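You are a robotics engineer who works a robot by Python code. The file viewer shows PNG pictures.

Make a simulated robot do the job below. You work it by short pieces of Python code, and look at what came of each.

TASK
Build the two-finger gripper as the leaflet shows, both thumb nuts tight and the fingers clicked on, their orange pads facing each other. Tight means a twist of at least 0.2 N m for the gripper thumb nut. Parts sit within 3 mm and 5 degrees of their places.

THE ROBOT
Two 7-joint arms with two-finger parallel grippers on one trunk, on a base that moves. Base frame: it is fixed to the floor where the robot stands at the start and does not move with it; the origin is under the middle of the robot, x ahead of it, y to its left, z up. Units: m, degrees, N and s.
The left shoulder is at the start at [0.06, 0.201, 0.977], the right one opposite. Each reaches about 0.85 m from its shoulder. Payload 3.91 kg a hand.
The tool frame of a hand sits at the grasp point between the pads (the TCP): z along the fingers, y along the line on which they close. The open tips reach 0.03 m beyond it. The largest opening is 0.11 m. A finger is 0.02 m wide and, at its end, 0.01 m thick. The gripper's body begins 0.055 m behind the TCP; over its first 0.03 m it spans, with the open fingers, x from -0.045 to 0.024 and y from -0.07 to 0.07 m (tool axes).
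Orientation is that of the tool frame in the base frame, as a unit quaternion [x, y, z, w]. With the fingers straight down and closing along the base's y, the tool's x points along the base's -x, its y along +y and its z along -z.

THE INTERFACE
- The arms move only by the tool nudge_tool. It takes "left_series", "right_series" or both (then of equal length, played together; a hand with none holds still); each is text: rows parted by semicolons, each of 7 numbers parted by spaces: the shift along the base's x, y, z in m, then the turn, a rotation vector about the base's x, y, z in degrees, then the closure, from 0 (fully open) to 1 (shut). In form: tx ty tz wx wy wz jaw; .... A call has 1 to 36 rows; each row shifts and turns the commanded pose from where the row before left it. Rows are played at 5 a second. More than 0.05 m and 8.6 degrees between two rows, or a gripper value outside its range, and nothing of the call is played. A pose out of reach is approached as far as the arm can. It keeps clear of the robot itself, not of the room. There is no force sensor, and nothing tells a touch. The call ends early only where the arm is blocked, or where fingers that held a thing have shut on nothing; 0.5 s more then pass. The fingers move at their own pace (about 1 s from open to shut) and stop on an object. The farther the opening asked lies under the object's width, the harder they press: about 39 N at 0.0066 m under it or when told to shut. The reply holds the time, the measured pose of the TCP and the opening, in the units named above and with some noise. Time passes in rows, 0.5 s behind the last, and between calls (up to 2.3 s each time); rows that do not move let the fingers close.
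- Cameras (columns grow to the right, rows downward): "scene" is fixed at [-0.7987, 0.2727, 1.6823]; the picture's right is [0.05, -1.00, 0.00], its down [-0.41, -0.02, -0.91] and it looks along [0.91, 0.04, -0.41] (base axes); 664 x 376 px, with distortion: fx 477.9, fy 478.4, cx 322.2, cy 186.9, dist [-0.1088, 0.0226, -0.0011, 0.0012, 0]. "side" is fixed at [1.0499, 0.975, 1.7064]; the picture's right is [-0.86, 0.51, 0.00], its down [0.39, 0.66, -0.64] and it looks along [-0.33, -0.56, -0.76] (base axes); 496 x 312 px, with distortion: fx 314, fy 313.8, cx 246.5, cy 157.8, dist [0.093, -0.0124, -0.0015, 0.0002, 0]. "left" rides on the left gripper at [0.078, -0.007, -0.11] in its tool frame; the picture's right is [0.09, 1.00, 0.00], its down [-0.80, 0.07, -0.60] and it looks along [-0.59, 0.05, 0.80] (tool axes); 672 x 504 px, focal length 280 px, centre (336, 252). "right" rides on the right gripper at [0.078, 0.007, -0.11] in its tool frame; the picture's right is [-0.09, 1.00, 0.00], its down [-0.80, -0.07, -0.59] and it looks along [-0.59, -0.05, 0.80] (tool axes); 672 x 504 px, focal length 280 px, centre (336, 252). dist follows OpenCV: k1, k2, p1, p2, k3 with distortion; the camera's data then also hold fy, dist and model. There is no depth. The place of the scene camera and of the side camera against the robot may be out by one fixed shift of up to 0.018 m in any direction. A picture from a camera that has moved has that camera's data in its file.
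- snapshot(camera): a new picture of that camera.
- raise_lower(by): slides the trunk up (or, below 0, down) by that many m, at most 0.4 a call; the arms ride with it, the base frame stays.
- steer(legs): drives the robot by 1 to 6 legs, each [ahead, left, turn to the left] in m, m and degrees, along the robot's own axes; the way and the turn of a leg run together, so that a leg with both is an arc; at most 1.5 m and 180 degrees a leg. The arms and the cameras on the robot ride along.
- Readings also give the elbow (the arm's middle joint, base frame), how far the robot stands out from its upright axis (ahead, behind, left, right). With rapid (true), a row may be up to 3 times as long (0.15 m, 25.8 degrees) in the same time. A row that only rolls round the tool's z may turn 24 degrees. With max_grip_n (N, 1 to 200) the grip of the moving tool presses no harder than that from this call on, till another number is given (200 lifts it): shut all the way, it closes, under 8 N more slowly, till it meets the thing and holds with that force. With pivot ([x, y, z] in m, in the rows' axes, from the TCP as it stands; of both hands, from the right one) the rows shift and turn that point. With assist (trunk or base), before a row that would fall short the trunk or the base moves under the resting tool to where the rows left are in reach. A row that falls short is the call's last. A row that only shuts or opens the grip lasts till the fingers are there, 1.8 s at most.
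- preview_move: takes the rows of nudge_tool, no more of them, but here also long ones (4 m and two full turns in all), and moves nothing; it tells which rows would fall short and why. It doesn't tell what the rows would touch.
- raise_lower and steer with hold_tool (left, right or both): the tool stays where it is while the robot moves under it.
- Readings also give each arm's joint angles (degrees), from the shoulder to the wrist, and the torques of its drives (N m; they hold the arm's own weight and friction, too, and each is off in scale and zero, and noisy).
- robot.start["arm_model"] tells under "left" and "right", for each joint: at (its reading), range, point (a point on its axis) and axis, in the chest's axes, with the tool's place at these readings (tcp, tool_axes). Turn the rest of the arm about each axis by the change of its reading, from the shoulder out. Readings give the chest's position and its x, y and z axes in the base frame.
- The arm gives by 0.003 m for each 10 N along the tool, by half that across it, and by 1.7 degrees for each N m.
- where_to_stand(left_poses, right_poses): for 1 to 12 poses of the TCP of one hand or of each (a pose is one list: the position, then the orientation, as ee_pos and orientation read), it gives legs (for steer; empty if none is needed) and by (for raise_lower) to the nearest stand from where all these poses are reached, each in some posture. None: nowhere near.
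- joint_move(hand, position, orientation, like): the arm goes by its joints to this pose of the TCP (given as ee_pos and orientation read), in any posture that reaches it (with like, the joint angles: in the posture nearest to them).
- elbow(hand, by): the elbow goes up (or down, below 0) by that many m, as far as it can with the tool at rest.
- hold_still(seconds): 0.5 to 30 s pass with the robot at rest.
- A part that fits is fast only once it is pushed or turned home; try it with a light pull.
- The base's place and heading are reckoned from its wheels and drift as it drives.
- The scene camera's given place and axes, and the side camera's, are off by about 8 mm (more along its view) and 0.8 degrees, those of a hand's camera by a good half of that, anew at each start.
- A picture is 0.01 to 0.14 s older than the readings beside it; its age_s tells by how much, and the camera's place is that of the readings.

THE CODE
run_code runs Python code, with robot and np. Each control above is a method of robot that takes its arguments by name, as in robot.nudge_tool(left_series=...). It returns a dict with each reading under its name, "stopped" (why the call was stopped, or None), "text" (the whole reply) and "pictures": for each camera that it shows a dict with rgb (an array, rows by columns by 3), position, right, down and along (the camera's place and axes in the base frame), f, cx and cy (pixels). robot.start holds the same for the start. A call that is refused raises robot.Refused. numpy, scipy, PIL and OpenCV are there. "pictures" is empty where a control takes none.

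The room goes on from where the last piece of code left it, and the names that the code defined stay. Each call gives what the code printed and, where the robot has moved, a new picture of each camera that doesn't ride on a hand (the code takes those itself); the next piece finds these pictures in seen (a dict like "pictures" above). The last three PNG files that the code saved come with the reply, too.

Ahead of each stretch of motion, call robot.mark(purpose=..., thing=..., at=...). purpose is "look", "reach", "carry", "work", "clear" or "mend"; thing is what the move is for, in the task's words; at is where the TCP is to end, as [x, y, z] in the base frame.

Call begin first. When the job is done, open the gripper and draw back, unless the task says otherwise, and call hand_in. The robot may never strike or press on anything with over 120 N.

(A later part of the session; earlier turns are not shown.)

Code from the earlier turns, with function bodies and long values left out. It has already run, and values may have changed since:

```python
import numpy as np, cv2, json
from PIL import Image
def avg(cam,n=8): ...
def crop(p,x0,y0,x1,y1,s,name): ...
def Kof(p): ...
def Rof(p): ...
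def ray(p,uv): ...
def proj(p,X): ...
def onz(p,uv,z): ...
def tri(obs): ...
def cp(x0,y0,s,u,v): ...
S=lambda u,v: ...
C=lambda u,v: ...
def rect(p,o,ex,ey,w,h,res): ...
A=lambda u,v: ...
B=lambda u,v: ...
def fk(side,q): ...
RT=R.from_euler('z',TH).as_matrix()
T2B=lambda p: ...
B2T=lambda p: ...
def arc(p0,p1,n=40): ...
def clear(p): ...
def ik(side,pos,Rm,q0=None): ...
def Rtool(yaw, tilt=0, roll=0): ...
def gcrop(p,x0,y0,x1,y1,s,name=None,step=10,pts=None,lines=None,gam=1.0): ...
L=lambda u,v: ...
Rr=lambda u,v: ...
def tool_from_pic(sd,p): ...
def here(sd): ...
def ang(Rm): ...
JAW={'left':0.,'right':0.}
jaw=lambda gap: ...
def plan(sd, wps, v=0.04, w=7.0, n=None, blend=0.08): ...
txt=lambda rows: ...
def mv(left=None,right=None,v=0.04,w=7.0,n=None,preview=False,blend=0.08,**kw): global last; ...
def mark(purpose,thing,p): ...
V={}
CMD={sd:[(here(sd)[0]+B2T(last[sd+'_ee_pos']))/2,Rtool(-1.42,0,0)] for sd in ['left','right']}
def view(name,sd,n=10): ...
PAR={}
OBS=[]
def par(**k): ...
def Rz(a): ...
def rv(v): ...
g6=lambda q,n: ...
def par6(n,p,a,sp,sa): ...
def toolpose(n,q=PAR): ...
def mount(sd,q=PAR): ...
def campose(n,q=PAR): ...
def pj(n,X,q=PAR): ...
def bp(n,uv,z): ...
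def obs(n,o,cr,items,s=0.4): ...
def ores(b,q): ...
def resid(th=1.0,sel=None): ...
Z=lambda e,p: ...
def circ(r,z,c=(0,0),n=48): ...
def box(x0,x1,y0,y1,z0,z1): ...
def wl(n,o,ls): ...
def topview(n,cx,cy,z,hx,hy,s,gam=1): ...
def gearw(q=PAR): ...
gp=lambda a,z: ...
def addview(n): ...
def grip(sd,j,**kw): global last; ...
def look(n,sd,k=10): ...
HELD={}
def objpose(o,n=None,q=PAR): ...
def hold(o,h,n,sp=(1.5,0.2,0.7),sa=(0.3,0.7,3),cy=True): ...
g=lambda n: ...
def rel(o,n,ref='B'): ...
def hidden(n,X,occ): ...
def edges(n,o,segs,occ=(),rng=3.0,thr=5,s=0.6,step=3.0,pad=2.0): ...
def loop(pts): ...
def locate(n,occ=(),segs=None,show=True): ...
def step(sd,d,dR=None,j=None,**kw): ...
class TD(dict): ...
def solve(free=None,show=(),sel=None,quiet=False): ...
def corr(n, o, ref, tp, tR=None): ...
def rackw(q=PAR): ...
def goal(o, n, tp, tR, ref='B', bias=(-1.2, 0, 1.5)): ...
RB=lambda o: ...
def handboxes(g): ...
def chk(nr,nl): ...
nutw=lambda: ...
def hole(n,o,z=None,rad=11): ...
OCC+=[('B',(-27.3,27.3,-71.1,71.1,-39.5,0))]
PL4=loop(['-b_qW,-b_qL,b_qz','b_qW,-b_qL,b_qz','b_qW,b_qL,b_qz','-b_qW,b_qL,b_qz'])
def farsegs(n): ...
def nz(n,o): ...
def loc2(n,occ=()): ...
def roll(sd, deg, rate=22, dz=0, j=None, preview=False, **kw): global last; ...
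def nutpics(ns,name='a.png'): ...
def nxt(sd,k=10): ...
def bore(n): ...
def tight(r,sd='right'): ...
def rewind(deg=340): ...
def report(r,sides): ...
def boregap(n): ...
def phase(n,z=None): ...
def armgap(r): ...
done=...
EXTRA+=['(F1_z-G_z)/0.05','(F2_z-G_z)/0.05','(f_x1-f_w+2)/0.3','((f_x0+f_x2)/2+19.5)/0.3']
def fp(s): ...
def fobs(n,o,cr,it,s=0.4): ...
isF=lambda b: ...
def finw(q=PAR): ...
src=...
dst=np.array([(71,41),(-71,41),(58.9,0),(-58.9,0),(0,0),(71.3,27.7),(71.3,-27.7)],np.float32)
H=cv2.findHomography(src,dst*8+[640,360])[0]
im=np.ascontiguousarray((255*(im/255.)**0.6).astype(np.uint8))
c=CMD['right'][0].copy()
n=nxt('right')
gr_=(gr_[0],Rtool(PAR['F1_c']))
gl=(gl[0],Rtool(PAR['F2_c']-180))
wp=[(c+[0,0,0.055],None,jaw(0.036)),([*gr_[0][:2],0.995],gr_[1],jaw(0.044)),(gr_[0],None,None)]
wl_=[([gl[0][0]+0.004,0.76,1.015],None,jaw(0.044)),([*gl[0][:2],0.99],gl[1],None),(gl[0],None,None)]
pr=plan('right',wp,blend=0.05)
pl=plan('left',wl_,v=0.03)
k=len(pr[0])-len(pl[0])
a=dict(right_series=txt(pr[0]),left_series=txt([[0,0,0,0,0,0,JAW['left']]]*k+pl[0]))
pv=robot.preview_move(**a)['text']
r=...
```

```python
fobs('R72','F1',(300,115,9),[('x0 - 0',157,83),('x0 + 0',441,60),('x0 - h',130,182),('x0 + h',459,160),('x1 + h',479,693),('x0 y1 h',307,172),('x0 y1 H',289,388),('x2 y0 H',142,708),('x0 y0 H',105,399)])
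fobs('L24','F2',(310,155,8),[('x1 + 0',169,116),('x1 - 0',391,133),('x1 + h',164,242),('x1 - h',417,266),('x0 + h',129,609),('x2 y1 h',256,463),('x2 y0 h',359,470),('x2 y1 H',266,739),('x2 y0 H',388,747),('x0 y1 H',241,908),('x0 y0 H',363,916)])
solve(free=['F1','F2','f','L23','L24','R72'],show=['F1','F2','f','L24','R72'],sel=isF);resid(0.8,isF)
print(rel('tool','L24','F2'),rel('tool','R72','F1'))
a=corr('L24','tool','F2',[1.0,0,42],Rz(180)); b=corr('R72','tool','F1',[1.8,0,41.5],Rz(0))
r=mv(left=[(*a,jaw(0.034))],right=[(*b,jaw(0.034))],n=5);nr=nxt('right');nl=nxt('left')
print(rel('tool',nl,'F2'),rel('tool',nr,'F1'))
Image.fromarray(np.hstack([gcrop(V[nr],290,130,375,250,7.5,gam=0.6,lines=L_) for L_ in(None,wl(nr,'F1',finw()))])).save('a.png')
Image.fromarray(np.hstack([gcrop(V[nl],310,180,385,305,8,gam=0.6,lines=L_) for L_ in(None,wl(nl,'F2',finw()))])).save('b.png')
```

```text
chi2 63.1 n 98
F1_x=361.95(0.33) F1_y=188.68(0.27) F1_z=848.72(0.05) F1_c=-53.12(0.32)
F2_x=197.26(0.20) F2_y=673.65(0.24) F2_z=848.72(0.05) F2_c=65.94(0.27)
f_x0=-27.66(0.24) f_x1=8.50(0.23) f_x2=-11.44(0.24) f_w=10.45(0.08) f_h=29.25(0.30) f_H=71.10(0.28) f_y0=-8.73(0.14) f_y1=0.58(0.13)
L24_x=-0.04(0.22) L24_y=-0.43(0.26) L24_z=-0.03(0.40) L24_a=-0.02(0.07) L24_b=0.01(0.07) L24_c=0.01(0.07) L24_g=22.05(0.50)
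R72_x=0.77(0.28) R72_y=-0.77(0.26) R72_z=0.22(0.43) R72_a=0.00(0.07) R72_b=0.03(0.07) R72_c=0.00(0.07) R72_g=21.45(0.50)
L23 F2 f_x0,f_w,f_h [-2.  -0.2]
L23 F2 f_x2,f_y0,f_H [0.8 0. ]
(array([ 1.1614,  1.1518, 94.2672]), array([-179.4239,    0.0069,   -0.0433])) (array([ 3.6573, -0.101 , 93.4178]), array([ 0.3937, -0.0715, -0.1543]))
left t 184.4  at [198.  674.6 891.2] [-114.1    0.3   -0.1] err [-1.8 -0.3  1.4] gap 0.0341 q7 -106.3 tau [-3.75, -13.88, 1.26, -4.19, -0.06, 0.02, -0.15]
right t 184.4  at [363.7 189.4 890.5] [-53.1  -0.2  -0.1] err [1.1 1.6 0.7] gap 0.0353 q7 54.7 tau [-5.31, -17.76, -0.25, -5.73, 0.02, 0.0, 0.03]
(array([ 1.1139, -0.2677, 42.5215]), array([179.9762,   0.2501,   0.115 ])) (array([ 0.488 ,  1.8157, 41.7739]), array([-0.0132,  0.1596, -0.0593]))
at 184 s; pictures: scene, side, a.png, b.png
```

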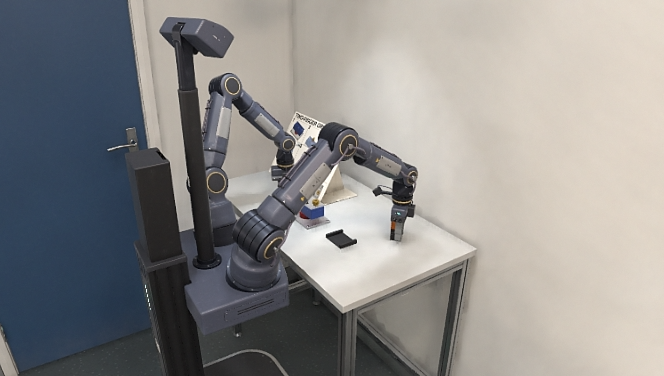

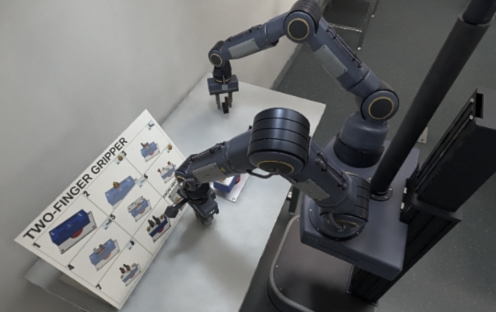

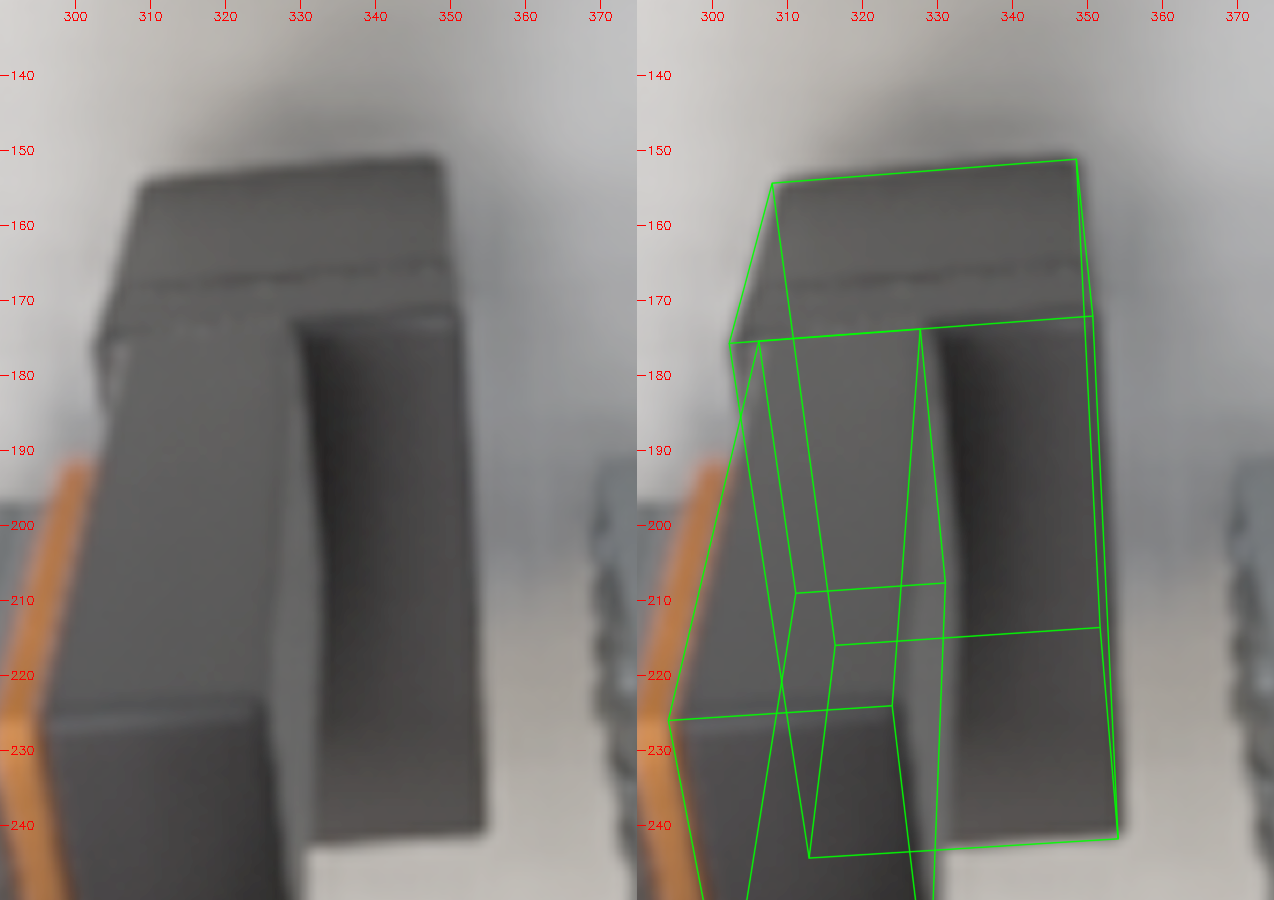

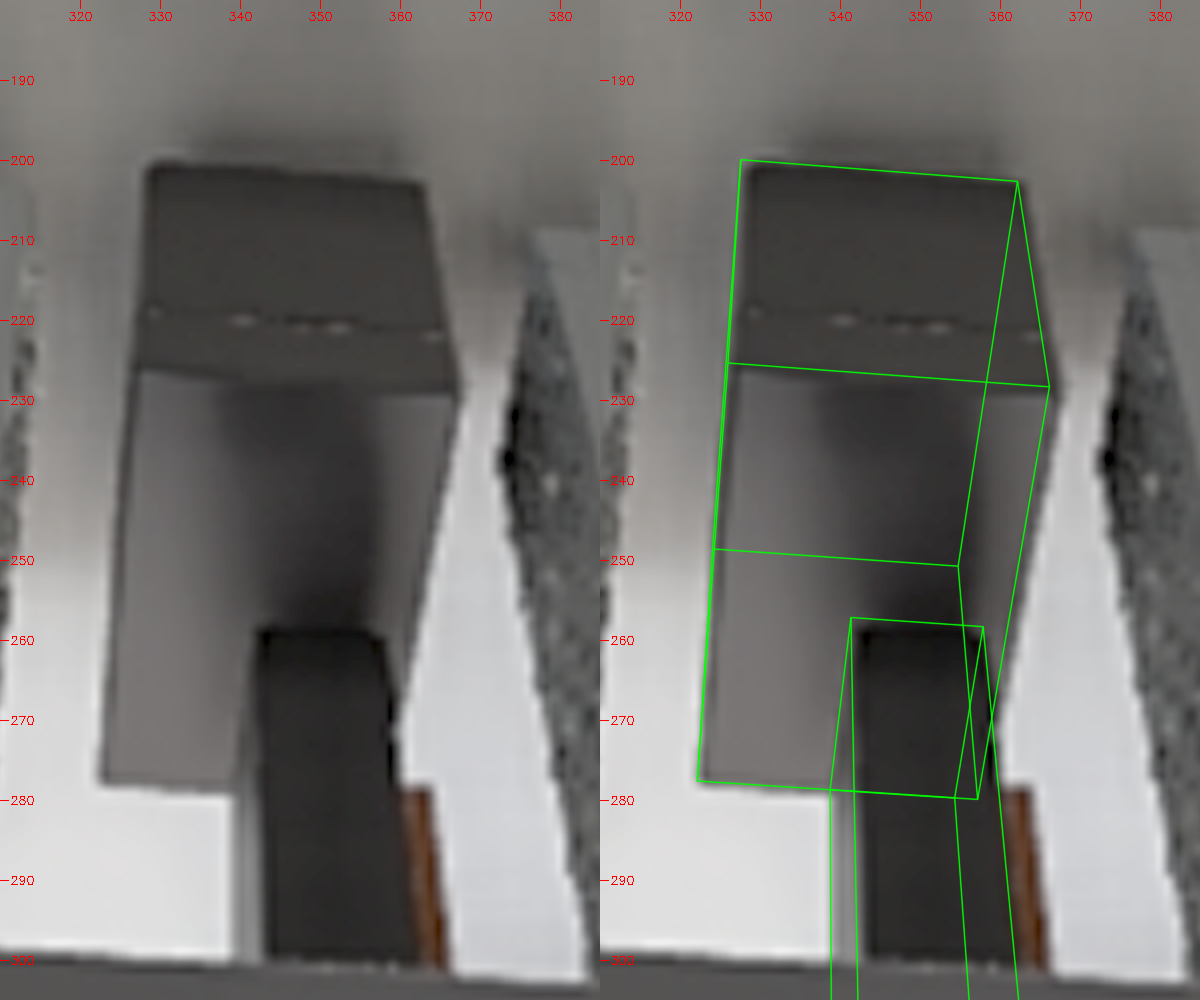

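```python
fobs('R73','F1',(290,130,7.5),[('x0 - 0',139,180),('x0 + 0',442,154),('x0 - h',93,343),('x0 + h',462,312),('x1 + h',488,835),('x0 y1 h',293,322),('x0 y1 H',265,707),('x0 y0 H',39,722)])
fobs('L25','F2',(310,180,8),[('x1 + 0',146,162),('x1 - 0',426,183),('x1 + h',134,367),('x1 - h',461,395),('x0 + h',99,786),('x2 y1 h',256,626),('x2 y0 h',385,636)])
solve(free=['F1','F2','f','L23','L24','R72','R73','L25'],show=['f'],sel=isF)
hold('F2','F2h','L25',sp=(1,0.2,0.4),sa=(0.3,0.4,0.7));hold('F1','F1h','R73',sp=(1,0.2,0.4),sa=(0.3,0.4,0.7))
d=Rz(PAR['F1_c'])@[0,-0.0013,0]; dB=RT@d
r=last=robot.nudge_tool(left_series=f"0 0 0 0 0 0 {JAW['left']}; 0 0 0 0 0 0 1",right_series=txt([[*dB,0,0,0,JAW['right']],[0,0,0,0,0,0,1]]),max_grip_n=200)
CMD['right'][0]=CMD['right'][0]+d;JAW.update(left=1.,right=1.);report(r,['left','right'])
assert 0.017<r['left_finger_gap']<0.022 and 0.017<r['right_finger_gap']<0.022
nl=nxt('left');nr=nxt('right')
gl=goal('F2h',nl,[-19.5,-24.1,36],Rz(180),bias=(-1.3,-0.5,1.5));print(gl[0],ang(gl[1]))
cl=CMD['left'][0];cr=CMD['right'][0]
mark('carry','near finger',gl[0])
r=mv(left=[(cl+[-0.003,-0.008,0.115],Rtool(-92),None),([*gl[0][:2],1.025],gl[1],None),(gl[0],None,None)],right=[(cr+[-0.005,0.003,0.05],None,None),([0.15,0.305,1.02],Rtool(-0.6,0),None)],v=0.03,blend=0.05)
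nl=nxt('left');nr=nxt('right');V[nl]['other']=nr;V[nr]['other']=nl
FB=lambda o:[(o,(-28,8.6,-10.5,10.5,0,29.5)),(o,(-28,-11,-12,1,29,72))]
FO=FB('F1h')+FB('F2h')
U=loc2(nl,FO);U2=loc2(nr,FO);print(nl,nr,rel('F2h',nl))
gcrop(V[nl],255,115,505,300,5.5,'a.png',20,lines=wl(nl,'F2h',finw()[:2]),pts=U,gam=0.7)
gcrop(V[nr],470,150,672,285,7,'b.png',20,lines=wl(nr,'F2h',finw()[:2]),pts=U2,gam=0.7)
```

```text
chi2 78.3 n 128
f_x0=-27.59(0.23) f_x1=8.53(0.22) f_x2=-11.47(0.23) f_w=10.50(0.05) f_h=29.43(0.21) f_H=71.37(0.21) f_y0=-8.63(0.10) f_y1=0.70(0.09)
in hand [  1.0223   0.2903 -42.0834] [ 0.1245  0.2554 -0.    ] 179.89899513776612
in hand [ -0.6931  -1.3778 -41.6468] [ 0.0508 -0.1283  0.    ] 0.1814218871132312
left t 185.7  at [198.  674.1 891.5] [-114.1    0.3   -0.1] err [-1.7 -0.7  1.6] gap 0.0213 q7 -106.3 tau [-4.21, -13.79, 1.08, -4.59, -0.03, 0.03, -0.15]
right t 185.7  at [362.8 188.2 892. ] [-53.2  -0.1   0. ] err [1.2 1.2 2.2] gap 0.0217 q7 54.6 tau [-5.48, -16.44, 0.08, -4.64, 0.1, 0.08, 0.03]
[0.1682 0.476  0.995 ] [-0.537  0.196 -0.052]
left t 190.1  at [166.5 476.3 996.2] [-0.8  0.2 -0.1] err [-1.7  0.3  1.1] gap 0.0213 q7 35.2 tau [-3.63, -9.99, 1.07, -6.59, 0.16, 0.25, -0.19]
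right t 190.1  at [ 150.8  307.5 1020.8] [-0.6 -0.2  0. ] err [0.8 2.5 0.8] gap 0.0217 q7 36.2 tau [-2.63, -8.11, 1.22, -5.87, 0.11, 0.1, 0.01]
L27 B edges 77 rms 0.56
R75 B edges 100 rms 0.98
L27 R75 (array([-19.9112, -23.2446,  35.9587]), array([179.737 ,  -0.0403,   0.0418]))
at 190 s; pictures: scene, side, a.png, b.png
```

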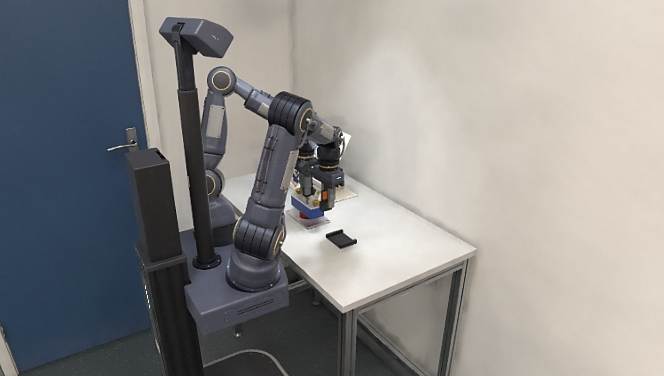

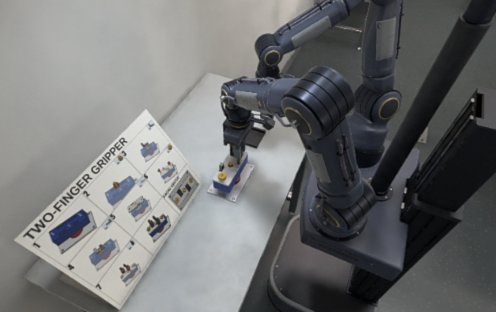

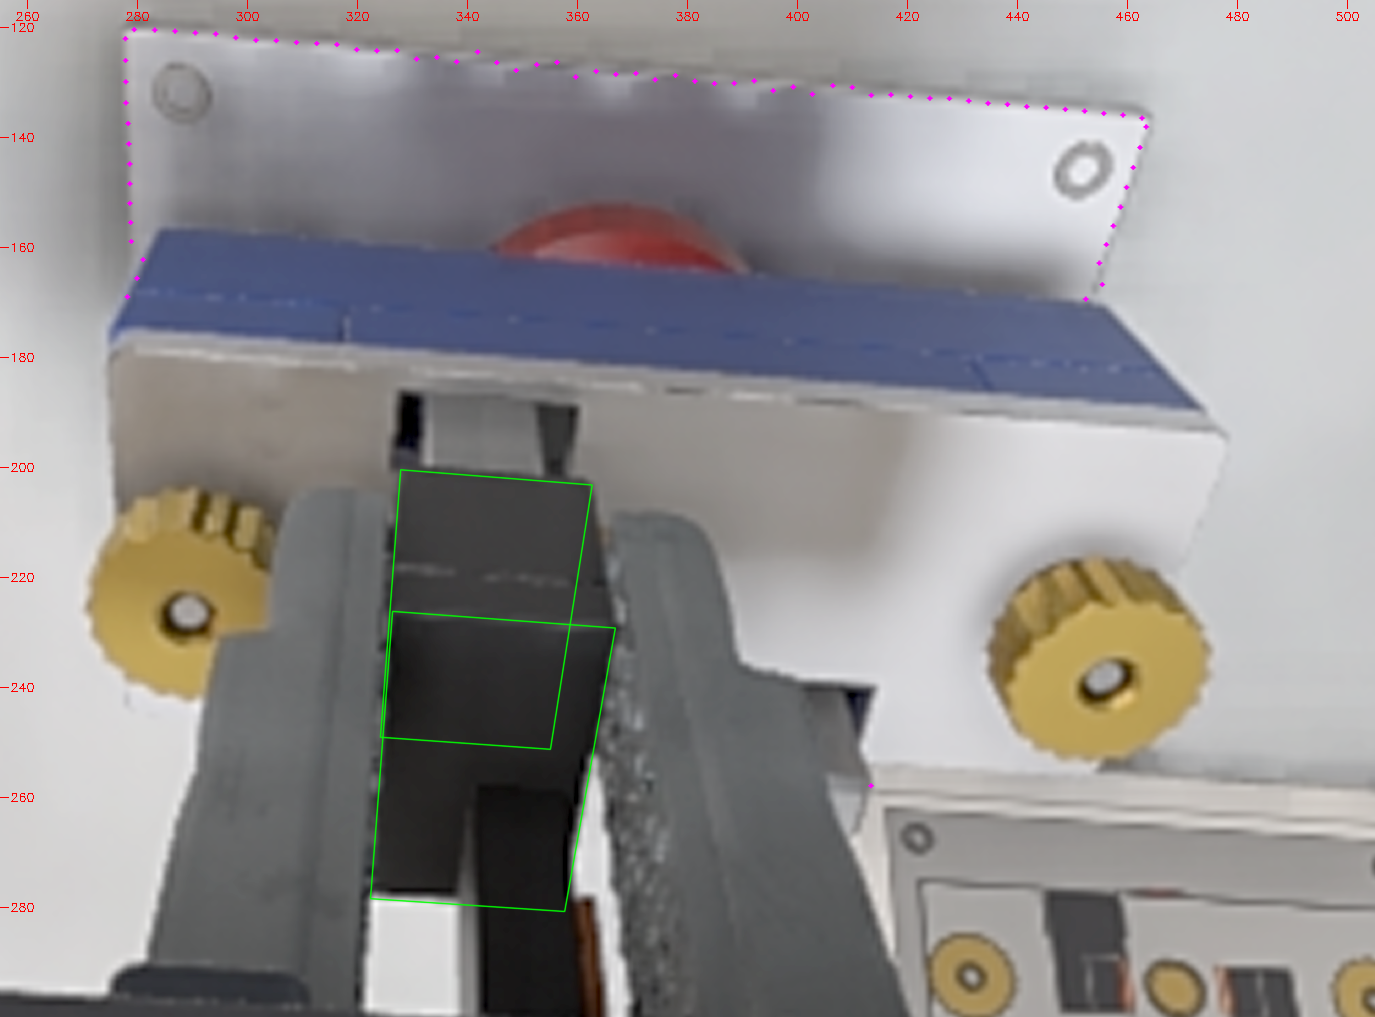

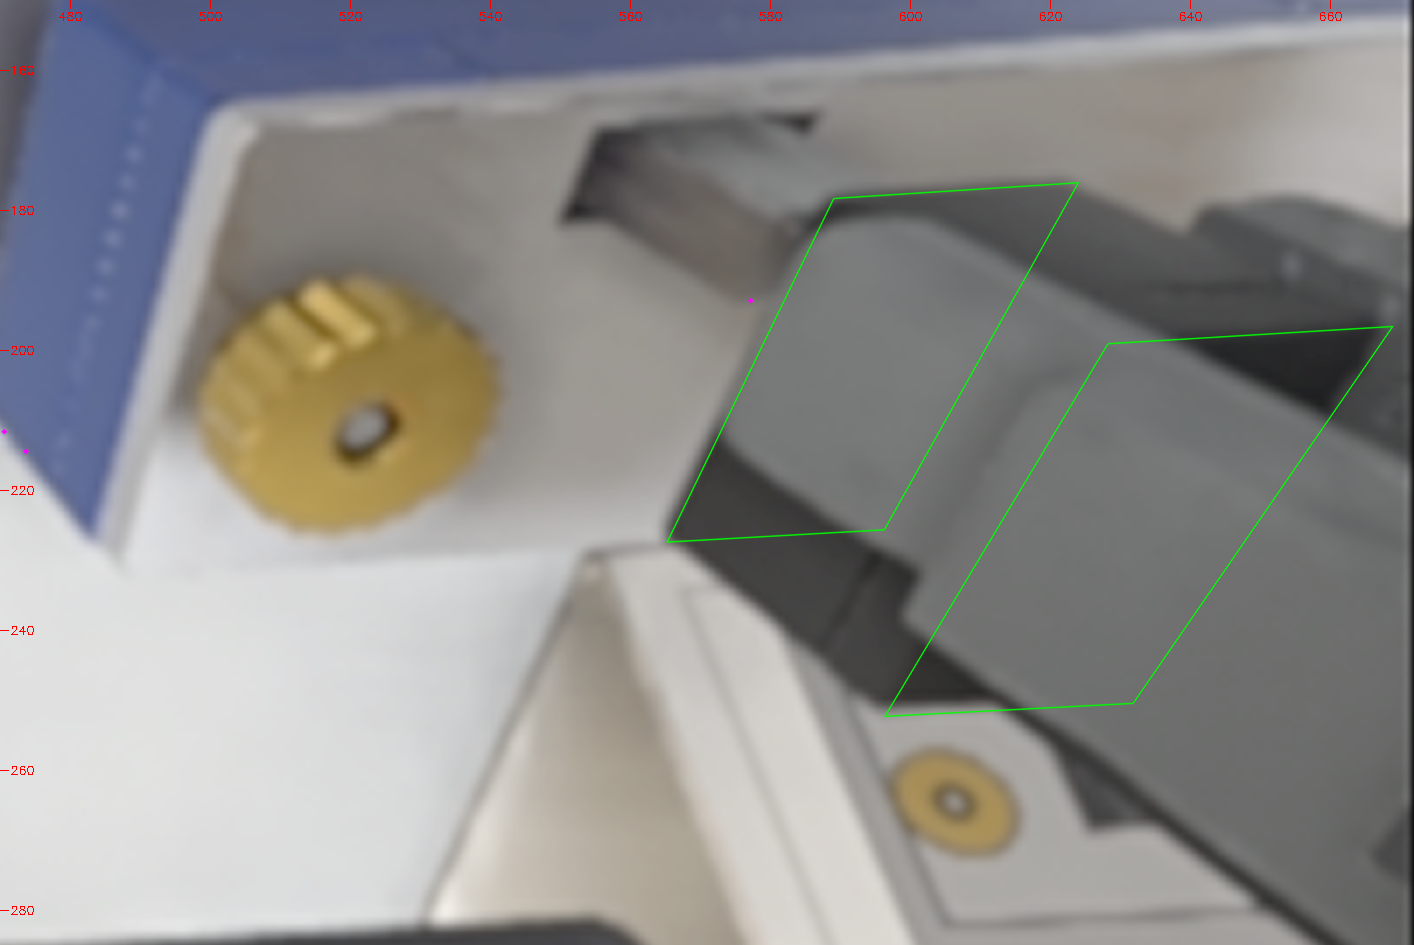

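```python
OBS[:]=[b for b in OBS if not(b['n'] in('L27','R75') and 'nrm' in b)]
obs('L27','B',(255,115,5.5),[('-b_kW,-b_kL,b_kz',182,93),('-b_kW,b_kL,b_kz',1083,170),('-b_W,-b_L,-b_H',160,227),('-b_W,b_L,-b_H',1105,304),('0,-b_s,b_sH',188,611),('0,b_s,b_sH',1104,677),('v_x-c_t1,v_y-c_s1,v_z',398,390),('v_x-c_t1,v_y-c_s0,v_z',580,404),('v_x+c_t0,v_y+c_s1,v_z',877,686)],0.4)
fobs('L27','F2h',(255,115,5.5),[('x1 - 0',591,480),('x0 + h',372,890),('x2 y1 h',477,783),('x1 + h',394,608)])
obs('R75','B',(470,150,7),[('0,-b_s,b_sH',365,429),('v_x-c_t1,v_y-c_s1,v_z',596,128),('v_x-c_t1,v_y-c_s0,v_z',825,111),('v_x-c_t0,v_y-c_s1,v_z',555,227),('b_W,-b_L,0',90,543)],0.4)
fobs('R75','F2h',(470,150,7),[('x1 - 0',1073,184),('x0 + 0',662,535),('x0 + h',868,708)],0.5)
edges('R75','B',PL4,FO,rng=3);OBS[-1]['w']=0.15
sel=lambda b:b['n'] in('L27','R75')
solve(free=['F2h','L27','R75'],show=['F2h','L27','R75'],sel=sel);resid(0.7,sel);print(rel('F2h','L27'))
def track(n0,n1,o='B',hw=6):
    src=[b for b in OBS if b['n']==n0 and b['o']==o and 'ex' in b][0]
    q=dict(PAR);X=np.array(eval(src['code'],{},q),float);t0,R0=objpose(o,n0);t1,R1=objpose(o,n1)
    p0=pj(n0,X@R0.T+t0);p1=pj(n1,X@R1.T+t1);it=[]
    for e,uv,a,b,x in zip(src['ex'],src['uv'],p0,p1,X):
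        J=lambda n,t,Ro,p:(pj(n,(x+np.eye(3)[:2])@Ro.T+t)-p).T
        A_=J(n1,t1,R1,b)@np.linalg.inv(J(n0,t0,R0,a)); c=uv+b-a; S_=8
        def patch(n,c,A_,h):
            g=np.arange(-h*S_,h*S_+1)/S_; gx,gy=np.meshgrid(g,g)
            return cv2.remap(V[n]['rgb'].astype(np.float32),(c[0]+A_[0,0]*gx+A_[0,1]*gy).astype(np.float32),(c[1]+A_[1,0]*gx+A_[1,1]*gy).astype(np.float32),cv2.INTER_CUBIC)
        m=cv2.matchTemplate(patch(n1,c,A_,hw+4),patch(n0,uv,np.eye(2),hw),cv2.TM_CCOEFF_NORMED);_,sc,_,l=cv2.minMaxLoc(m)
        if sc>0.85: it.append((e,*(c+A_@(np.array(l)/S_-4))))
    if o in HELD: return [(e,(np.array([u,v])-src['uv'][src['ex'].index(e)]).round(1).tolist()) for e,u,v in it]
    obs(n1,o,(0,0,1),it,0.4);solve(free=[n1],sel=lambda b:b['n']==n1);print('tracked',len(it),'rms',ores(OBS[-1],dict(PAR)).std().round(2),g6(PAR,n1)[0].round(2))
a=corr('L27','F2h','B',[-19.45,-24.1,30.5],Rz(180))
r=mv(left=[(*a,None)],n=2);n=nxt('left');track('L27',n);print(n,rel('F2h',n))
```

```text
chi2 41.3 n 144
F2h_x=0.68(0.21) F2h_y=0.09(0.12) F2h_z=-42.47(0.27) F2h_a=0.03(0.23) F2h_b=0.63(0.28) F2h_c=179.76(0.34)
L27_x=-0.04(0.17) L27_y=-0.21(0.15) L27_z=-0.13(0.26) L27_a=0.01(0.06) L27_b=0.03(0.06) L27_c=0.02(0.06) L27_g=10.65(0.50)
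R75_x=-0.97(0.27) R75_y=-0.55(0.29) R75_z=-0.52(0.36) R75_a=-0.05(0.06) R75_b=0.01(0.07) R75_c=0.06(0.06) R75_g=10.85(0.50)
R75 B 0,-b_s,b_sH [-0.8 -0.6]
R75 F2h f_x1,-f_w,0 [-0.3 -0.8]
R75 F2h f_x0,f_w,f_h [0.9 0.2]
R75 B edges 102 rms 1.31
(array([-20.3217, -23.4567,  35.1292]), array([179.62  ,   0.3631,   0.0621]))
left t 190.8  at [168.1 475.5 991. ] [-0.3  0.3 -0.1] err [-0.7  0.1  0.6] gap 0.0213 q7 35.6 tau [-3.29, -9.89, 0.96, -5.98, 0.02, 0.0, -0.2]
tracked 9 rms 0.27 [-0.11  0.15 -0.  ]
L28 (array([-18.7745, -23.8384,  30.0817]), array([-179.9102,    0.3846,    0.0128]))
at 191 s; pictures: scene, side
```

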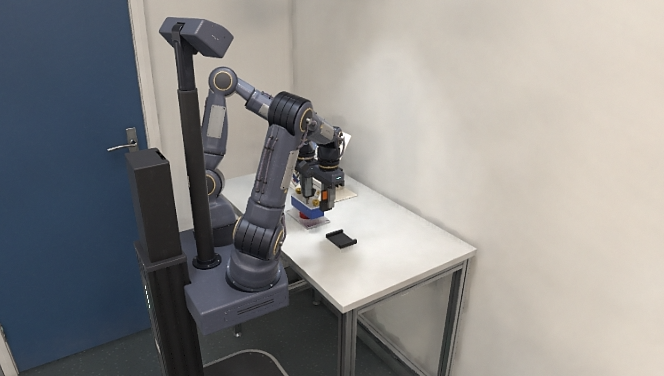

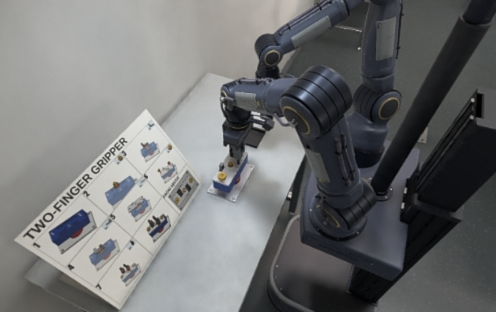

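```python
c=CMD['left'][0].copy()
mark('carry','near finger',c-[0,0,0.023])
r=mv(left=[(c+np.array([-0.5,-0.2,-0.8])/1000,rv([0,-0.2,0])@CMD['left'][1],None),(c+np.array([-0.5,-0.2,-7])/1000,None,None)],n=4,blend=0)
n=nxt('left');track('L27',n);e=rel('F2h',n);print(n,e,track('L27',n,'F2h'))
if e[0][2]<24.3:
    r=step('left',[0,0,-14.5],n=6)
    n0=n;n=nxt('left');track(n0,n);e=rel('F2h',n);print(n,e,track('L27',n,'F2h'))
nr=nxt('right');V[nr]['other']=n;track('R75',nr)
a=gcrop(V[n],280,160,400,300,6,step=20,lines=wl(n,'F2h',finw()[:2]),gam=0.7);b=gcrop(V[nr],500,140,660,280,6,step=20,lines=wl(nr,'F2h',finw()[:2]),gam=0.7)
Image.fromarray(np.hstack([a,b])).save('a.png')
```

```text
left t 191.8  at [167.2 474.5 985.1] [-0.4  0.7  0.1] err [-1.2 -0.7  1.7] gap 0.0213 q7 36.6 tau [-3.67, -9.82, 1.18, -5.92, 0.09, -0.02, -0.15]
tracked 9 rms 0.31 [-0.09  0.35 -0.26]
L29 (array([-19.2973, -24.5508,  23.8863]), array([-179.9241,   -0.1336,    0.21  ])) [('f_x0,f_w,f_h', [-0.0, 0.0]), ('f_x2,f_y1,f_h', [-0.9, 0.0]), ('f_x1,f_w,f_h', [-0.4, 0.4])]
left t 193.4  at [167.5 474.7 970. ] [-0.3  0.8  0. ] err [-0.9 -0.5  1. ] gap 0.0213 q7 36.9 tau [-3.38, -11.01, 1.27, -5.73, 0.05, -0.01, -0.21]
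tracked 7 rms 0.4 [-0.32  0.38 -0.34]
L30 (array([-19.2084, -24.3179,   8.6983]), array([-179.9277,   -0.1862,    0.1701])) [('f_x0,f_w,f_h', [-0.0, -0.0]), ('f_x2,f_y1,f_h', [-0.9, -0.0]), ('f_x1,f_w,f_h', [-0.4, 0.4])]
tracked 2 rms 0.55 [-0.46 -0.58 -0.67]
at 193 s; pictures: scene, side, a.png
```

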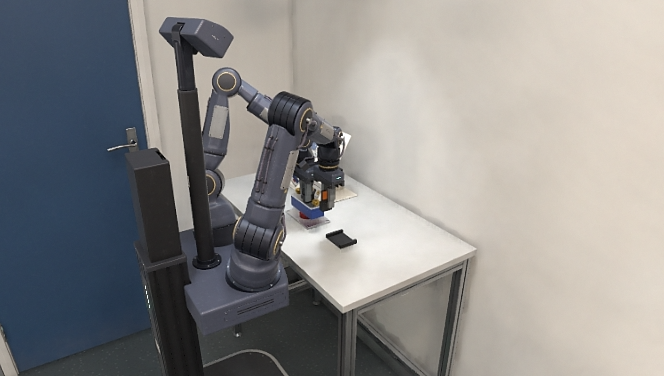

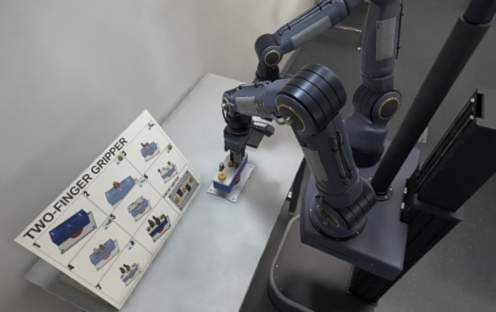

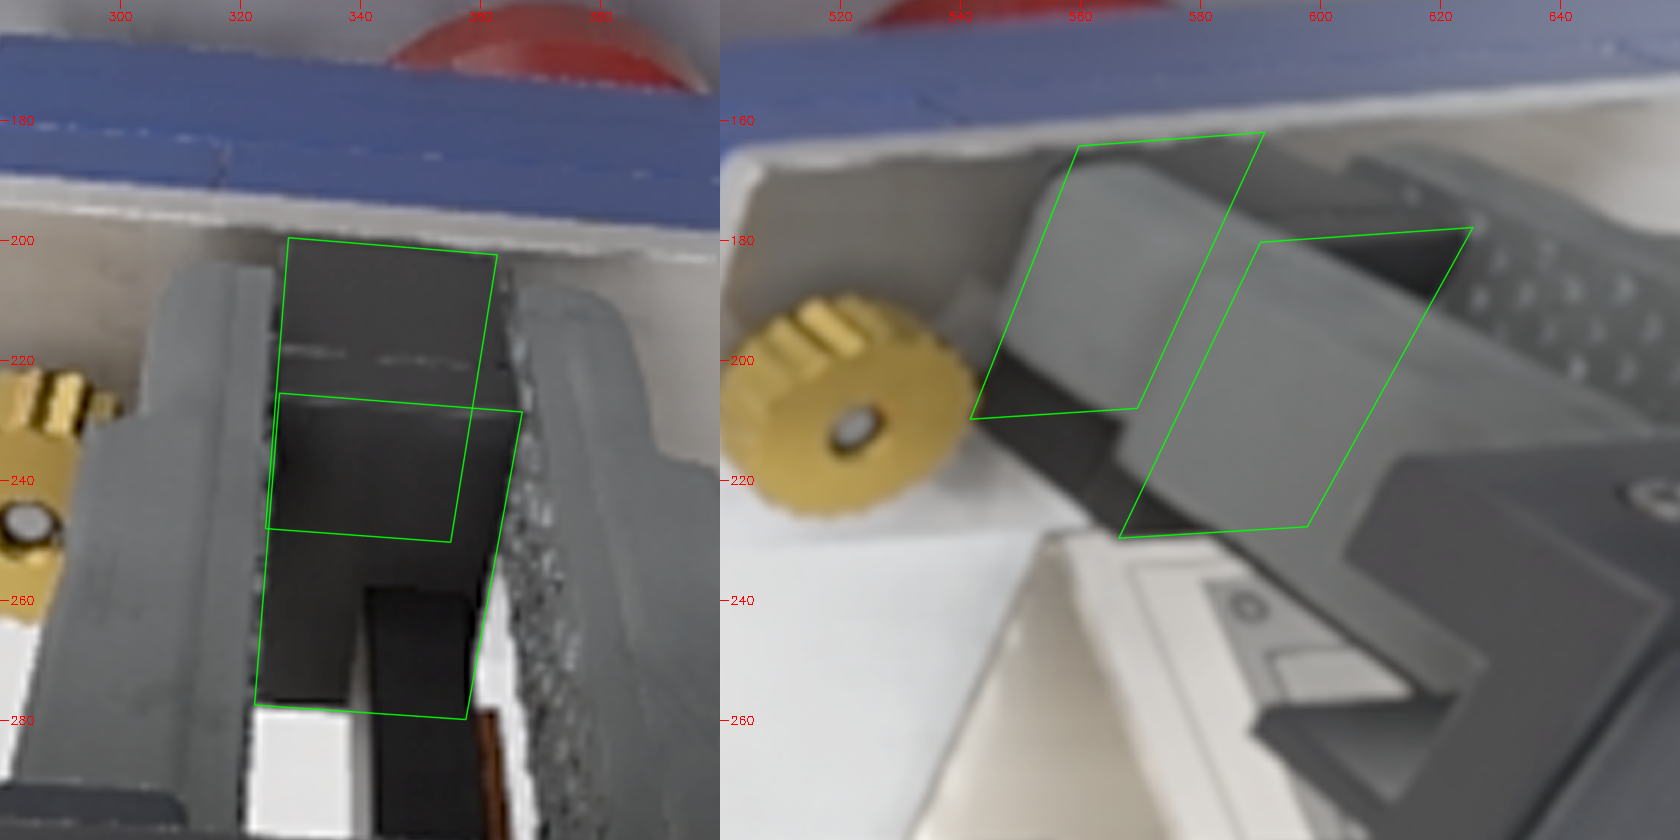

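```python
c0=CMD['left'][0].copy()
mark('work','near finger',c0-[0,0,0.002])
r=step('left',[0,0,-9.5],n=5)
n=nxt('left');track('L30',n);e=rel('F2h',n);print(n,e,track('L27',n,'F2h'))
nr=nxt('right');V[nr]['other']=n
a=gcrop(V[n],280,160,400,300,5,step=20,lines=wl(n,'F2h',finw()[:2]),gam=0.7);b=gcrop(V[nr],500,140,660,280,5,step=20,gam=0.7)
Image.fromarray(np.hstack([a,b])).save('a.png')
```

```text
left t 194.6  at [166.9 474.  968.4] [-0.4  0.7 -0. ] err [-1.4 -1.2  9. ] gap 0.0213 q7 36.8 tau [-2.18, -1.51, -0.36, -2.38, -0.2, -1.52, -0.15]
tracked 7 rms 0.42 [ 0.01  0.92 -0.15]
L31 (array([-19.5   , -24.5023,   7.3142]), array([179.9993,  -0.1043,   0.1109])) [('f_x0,f_w,f_h', [0.0, -0.0]), ('f_x2,f_y1,f_h', [-1.0, 0.0]), ('f_x1,f_w,f_h', [-0.4, 0.3])]
at 195 s; pictures: scene, side, a.png
```

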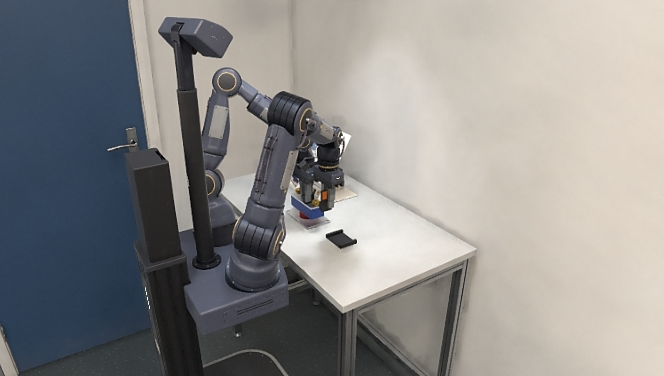

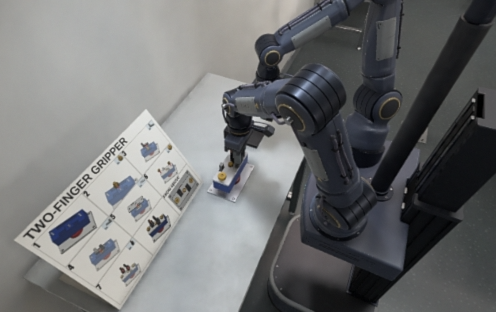

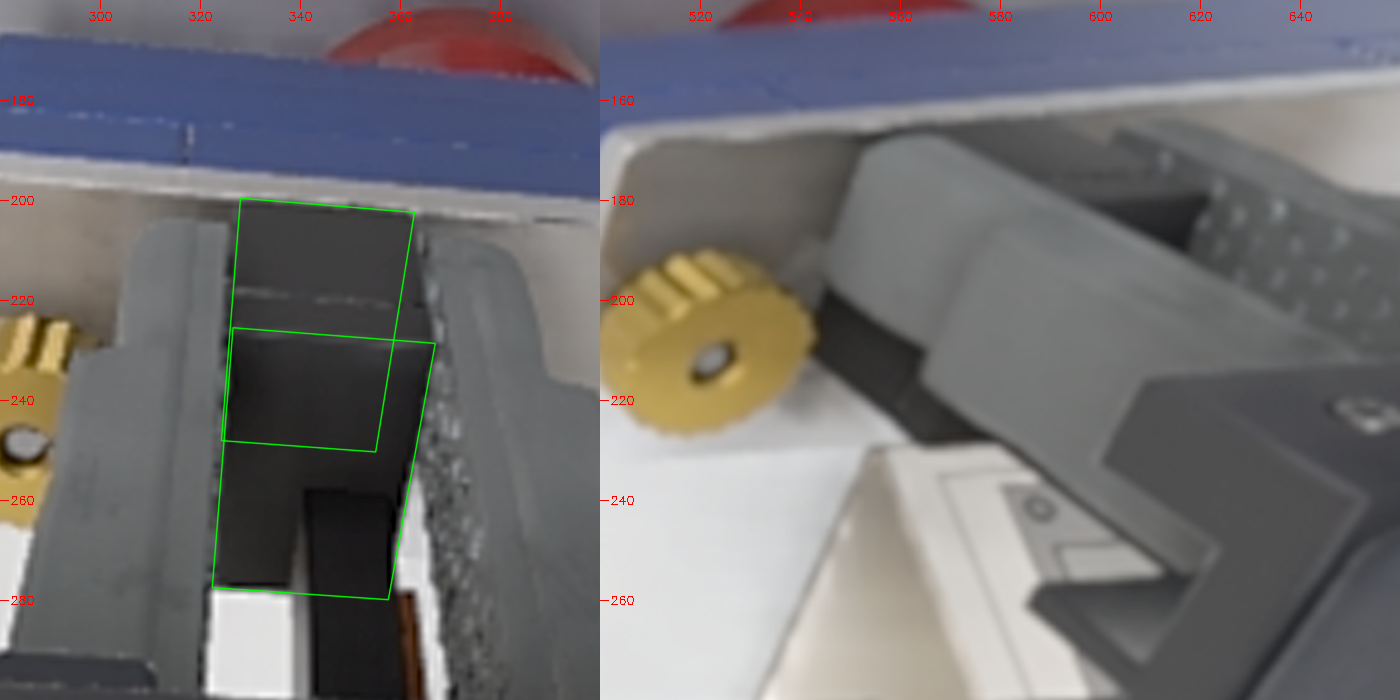

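```python
r=mv(left=[(c0+[0,0,0.0009],None,None)],n=4)
n=nxt('left');track('L31',n);e=rel('F2h',n);print(n,e,track('L27',n,'F2h'))
c_,Rc_=campose('L25');t_,Ro_=objpose('F2')
for z in (20,21,22,23,24): print(z,(pj('L25',t_+Ro_@[PAR['f_x1'],0,z])[0]-[310,180])*8)
```

```text
left t 195.6  at [166.9 474.5 968.7] [-0.4  0.5  0. ] err [-1.4 -0.7 -1.1] gap 0.0213 q7 36.6 tau [-4.01, -13.64, 1.81, -8.56, -0.32, -0.52, -0.17]
tracked 7 rms 0.39 [ 0.25  0.54 -0.08]
L32 (array([-19.4153, -24.3825,   7.7318]), array([-179.9603,    0.1044,    0.0933])) [('f_x0,f_w,f_h', [0.0, -0.0]), ('f_x2,f_y1,f_h', [-0.9, 0.0]), ('f_x1,f_w,f_h', [-0.1, 0.0])]
20 [292.5444 307.6404]
21 [292.9309 315.067 ]
22 [293.3214 322.5728]
23 [293.7162 330.1593]
24 [294.1153 337.8278]
at 196 s; pictures: scene, side
```

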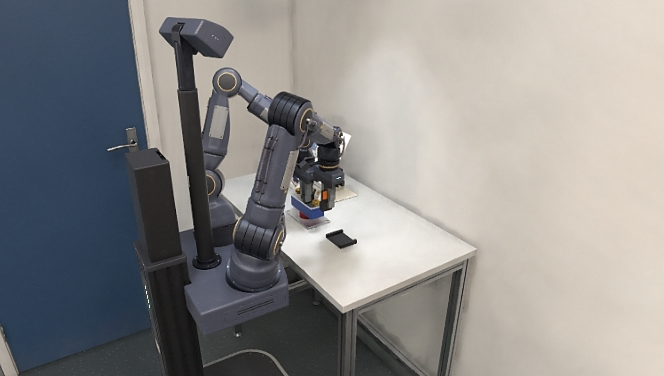

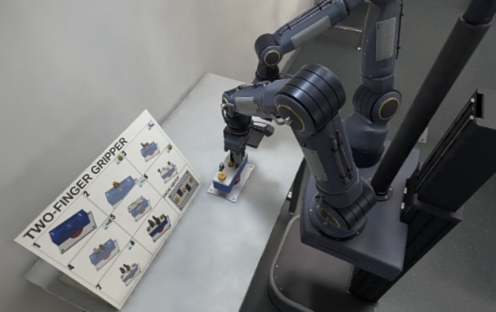

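```python
mark('clear','near finger',[0.14,0.70,1.04])
c=c0-[0,0,0.0013]
r=mv(left=[(c,None,jaw(0.029))],n=2);assert r['left_finger_gap']>0.025
r=mv(left=[(c+[-0.008,0,0.04],None,None),(c+[-0.025,0.003,0.085],None,jaw(0.036)),([0.14,0.70,1.04],Rtool(0),jaw(0.045))],blend=0.06)
tb,Rb=objpose('B');par6('F2p',tb+Rb@[-19.45,-24.2,7.2],[0,0,179.4],1.5,[0.7,0.7,1])
gl=goal('F1h','R75',[19.5,24.1,36],Rz(0),bias=(-0.7,1.5,1.8));print(gl[0],ang(gl[1]))
mark('carry','far finger',gl[0])
r=mv(right=[([0.185,0.40,1.06],None,None),([*gl[0][:2],1.06],gl[1],None),(gl[0],None,None)],v=0.03,blend=0.05)
nl=nxt('left');nr=nxt('right');V[nl]['other']=nr;V[nr]['other']=nl;print(nl,nr,rel('F1h',nr))
gcrop(V[nr],140,60,440,290,4.6,'a.png',20,gam=0.7)
gcrop(V[nl],0,130,250,330,5.5,'b.png',20,gam=0.7)
```

```text
left t 196.5  at [167.2 473.9 968.5] [-0.4  0.7  0.2] err [-1.1 -1.3  0.9] gap 0.0291 q7 36.9 tau [-4.09, -10.64, 1.0, -5.36, -0.01, 0.02, -0.16]
left t 199.0  at [ 138.5  701.5 1040.2] [-0.1 -0.1 -0.1] err [-1.5  1.5  0.2] gap 0.0435 q7 -2.6 tau [-2.4, -6.39, 1.07, -6.29, -0.03, 0.13, -0.18]
[0.2092 0.5218 0.9942] [-0.8198 -0.1874 -0.0523]
right t 201.9  at [209.4 523.6 994.5] [-0.6 -0.3 -0.1] err [0.3 1.8 0.3] gap 0.0217 q7 48.1 tau [-4.18, -17.2, 0.72, -6.12, 0.06, -0.02, 0.05]
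L33 R78 (array([20.3898, 24.453 , 34.456 ]), array([ 0.3038,  0.1051, -0.0045]))
at 202 s; pictures: scene, side, a.png, b.png
```

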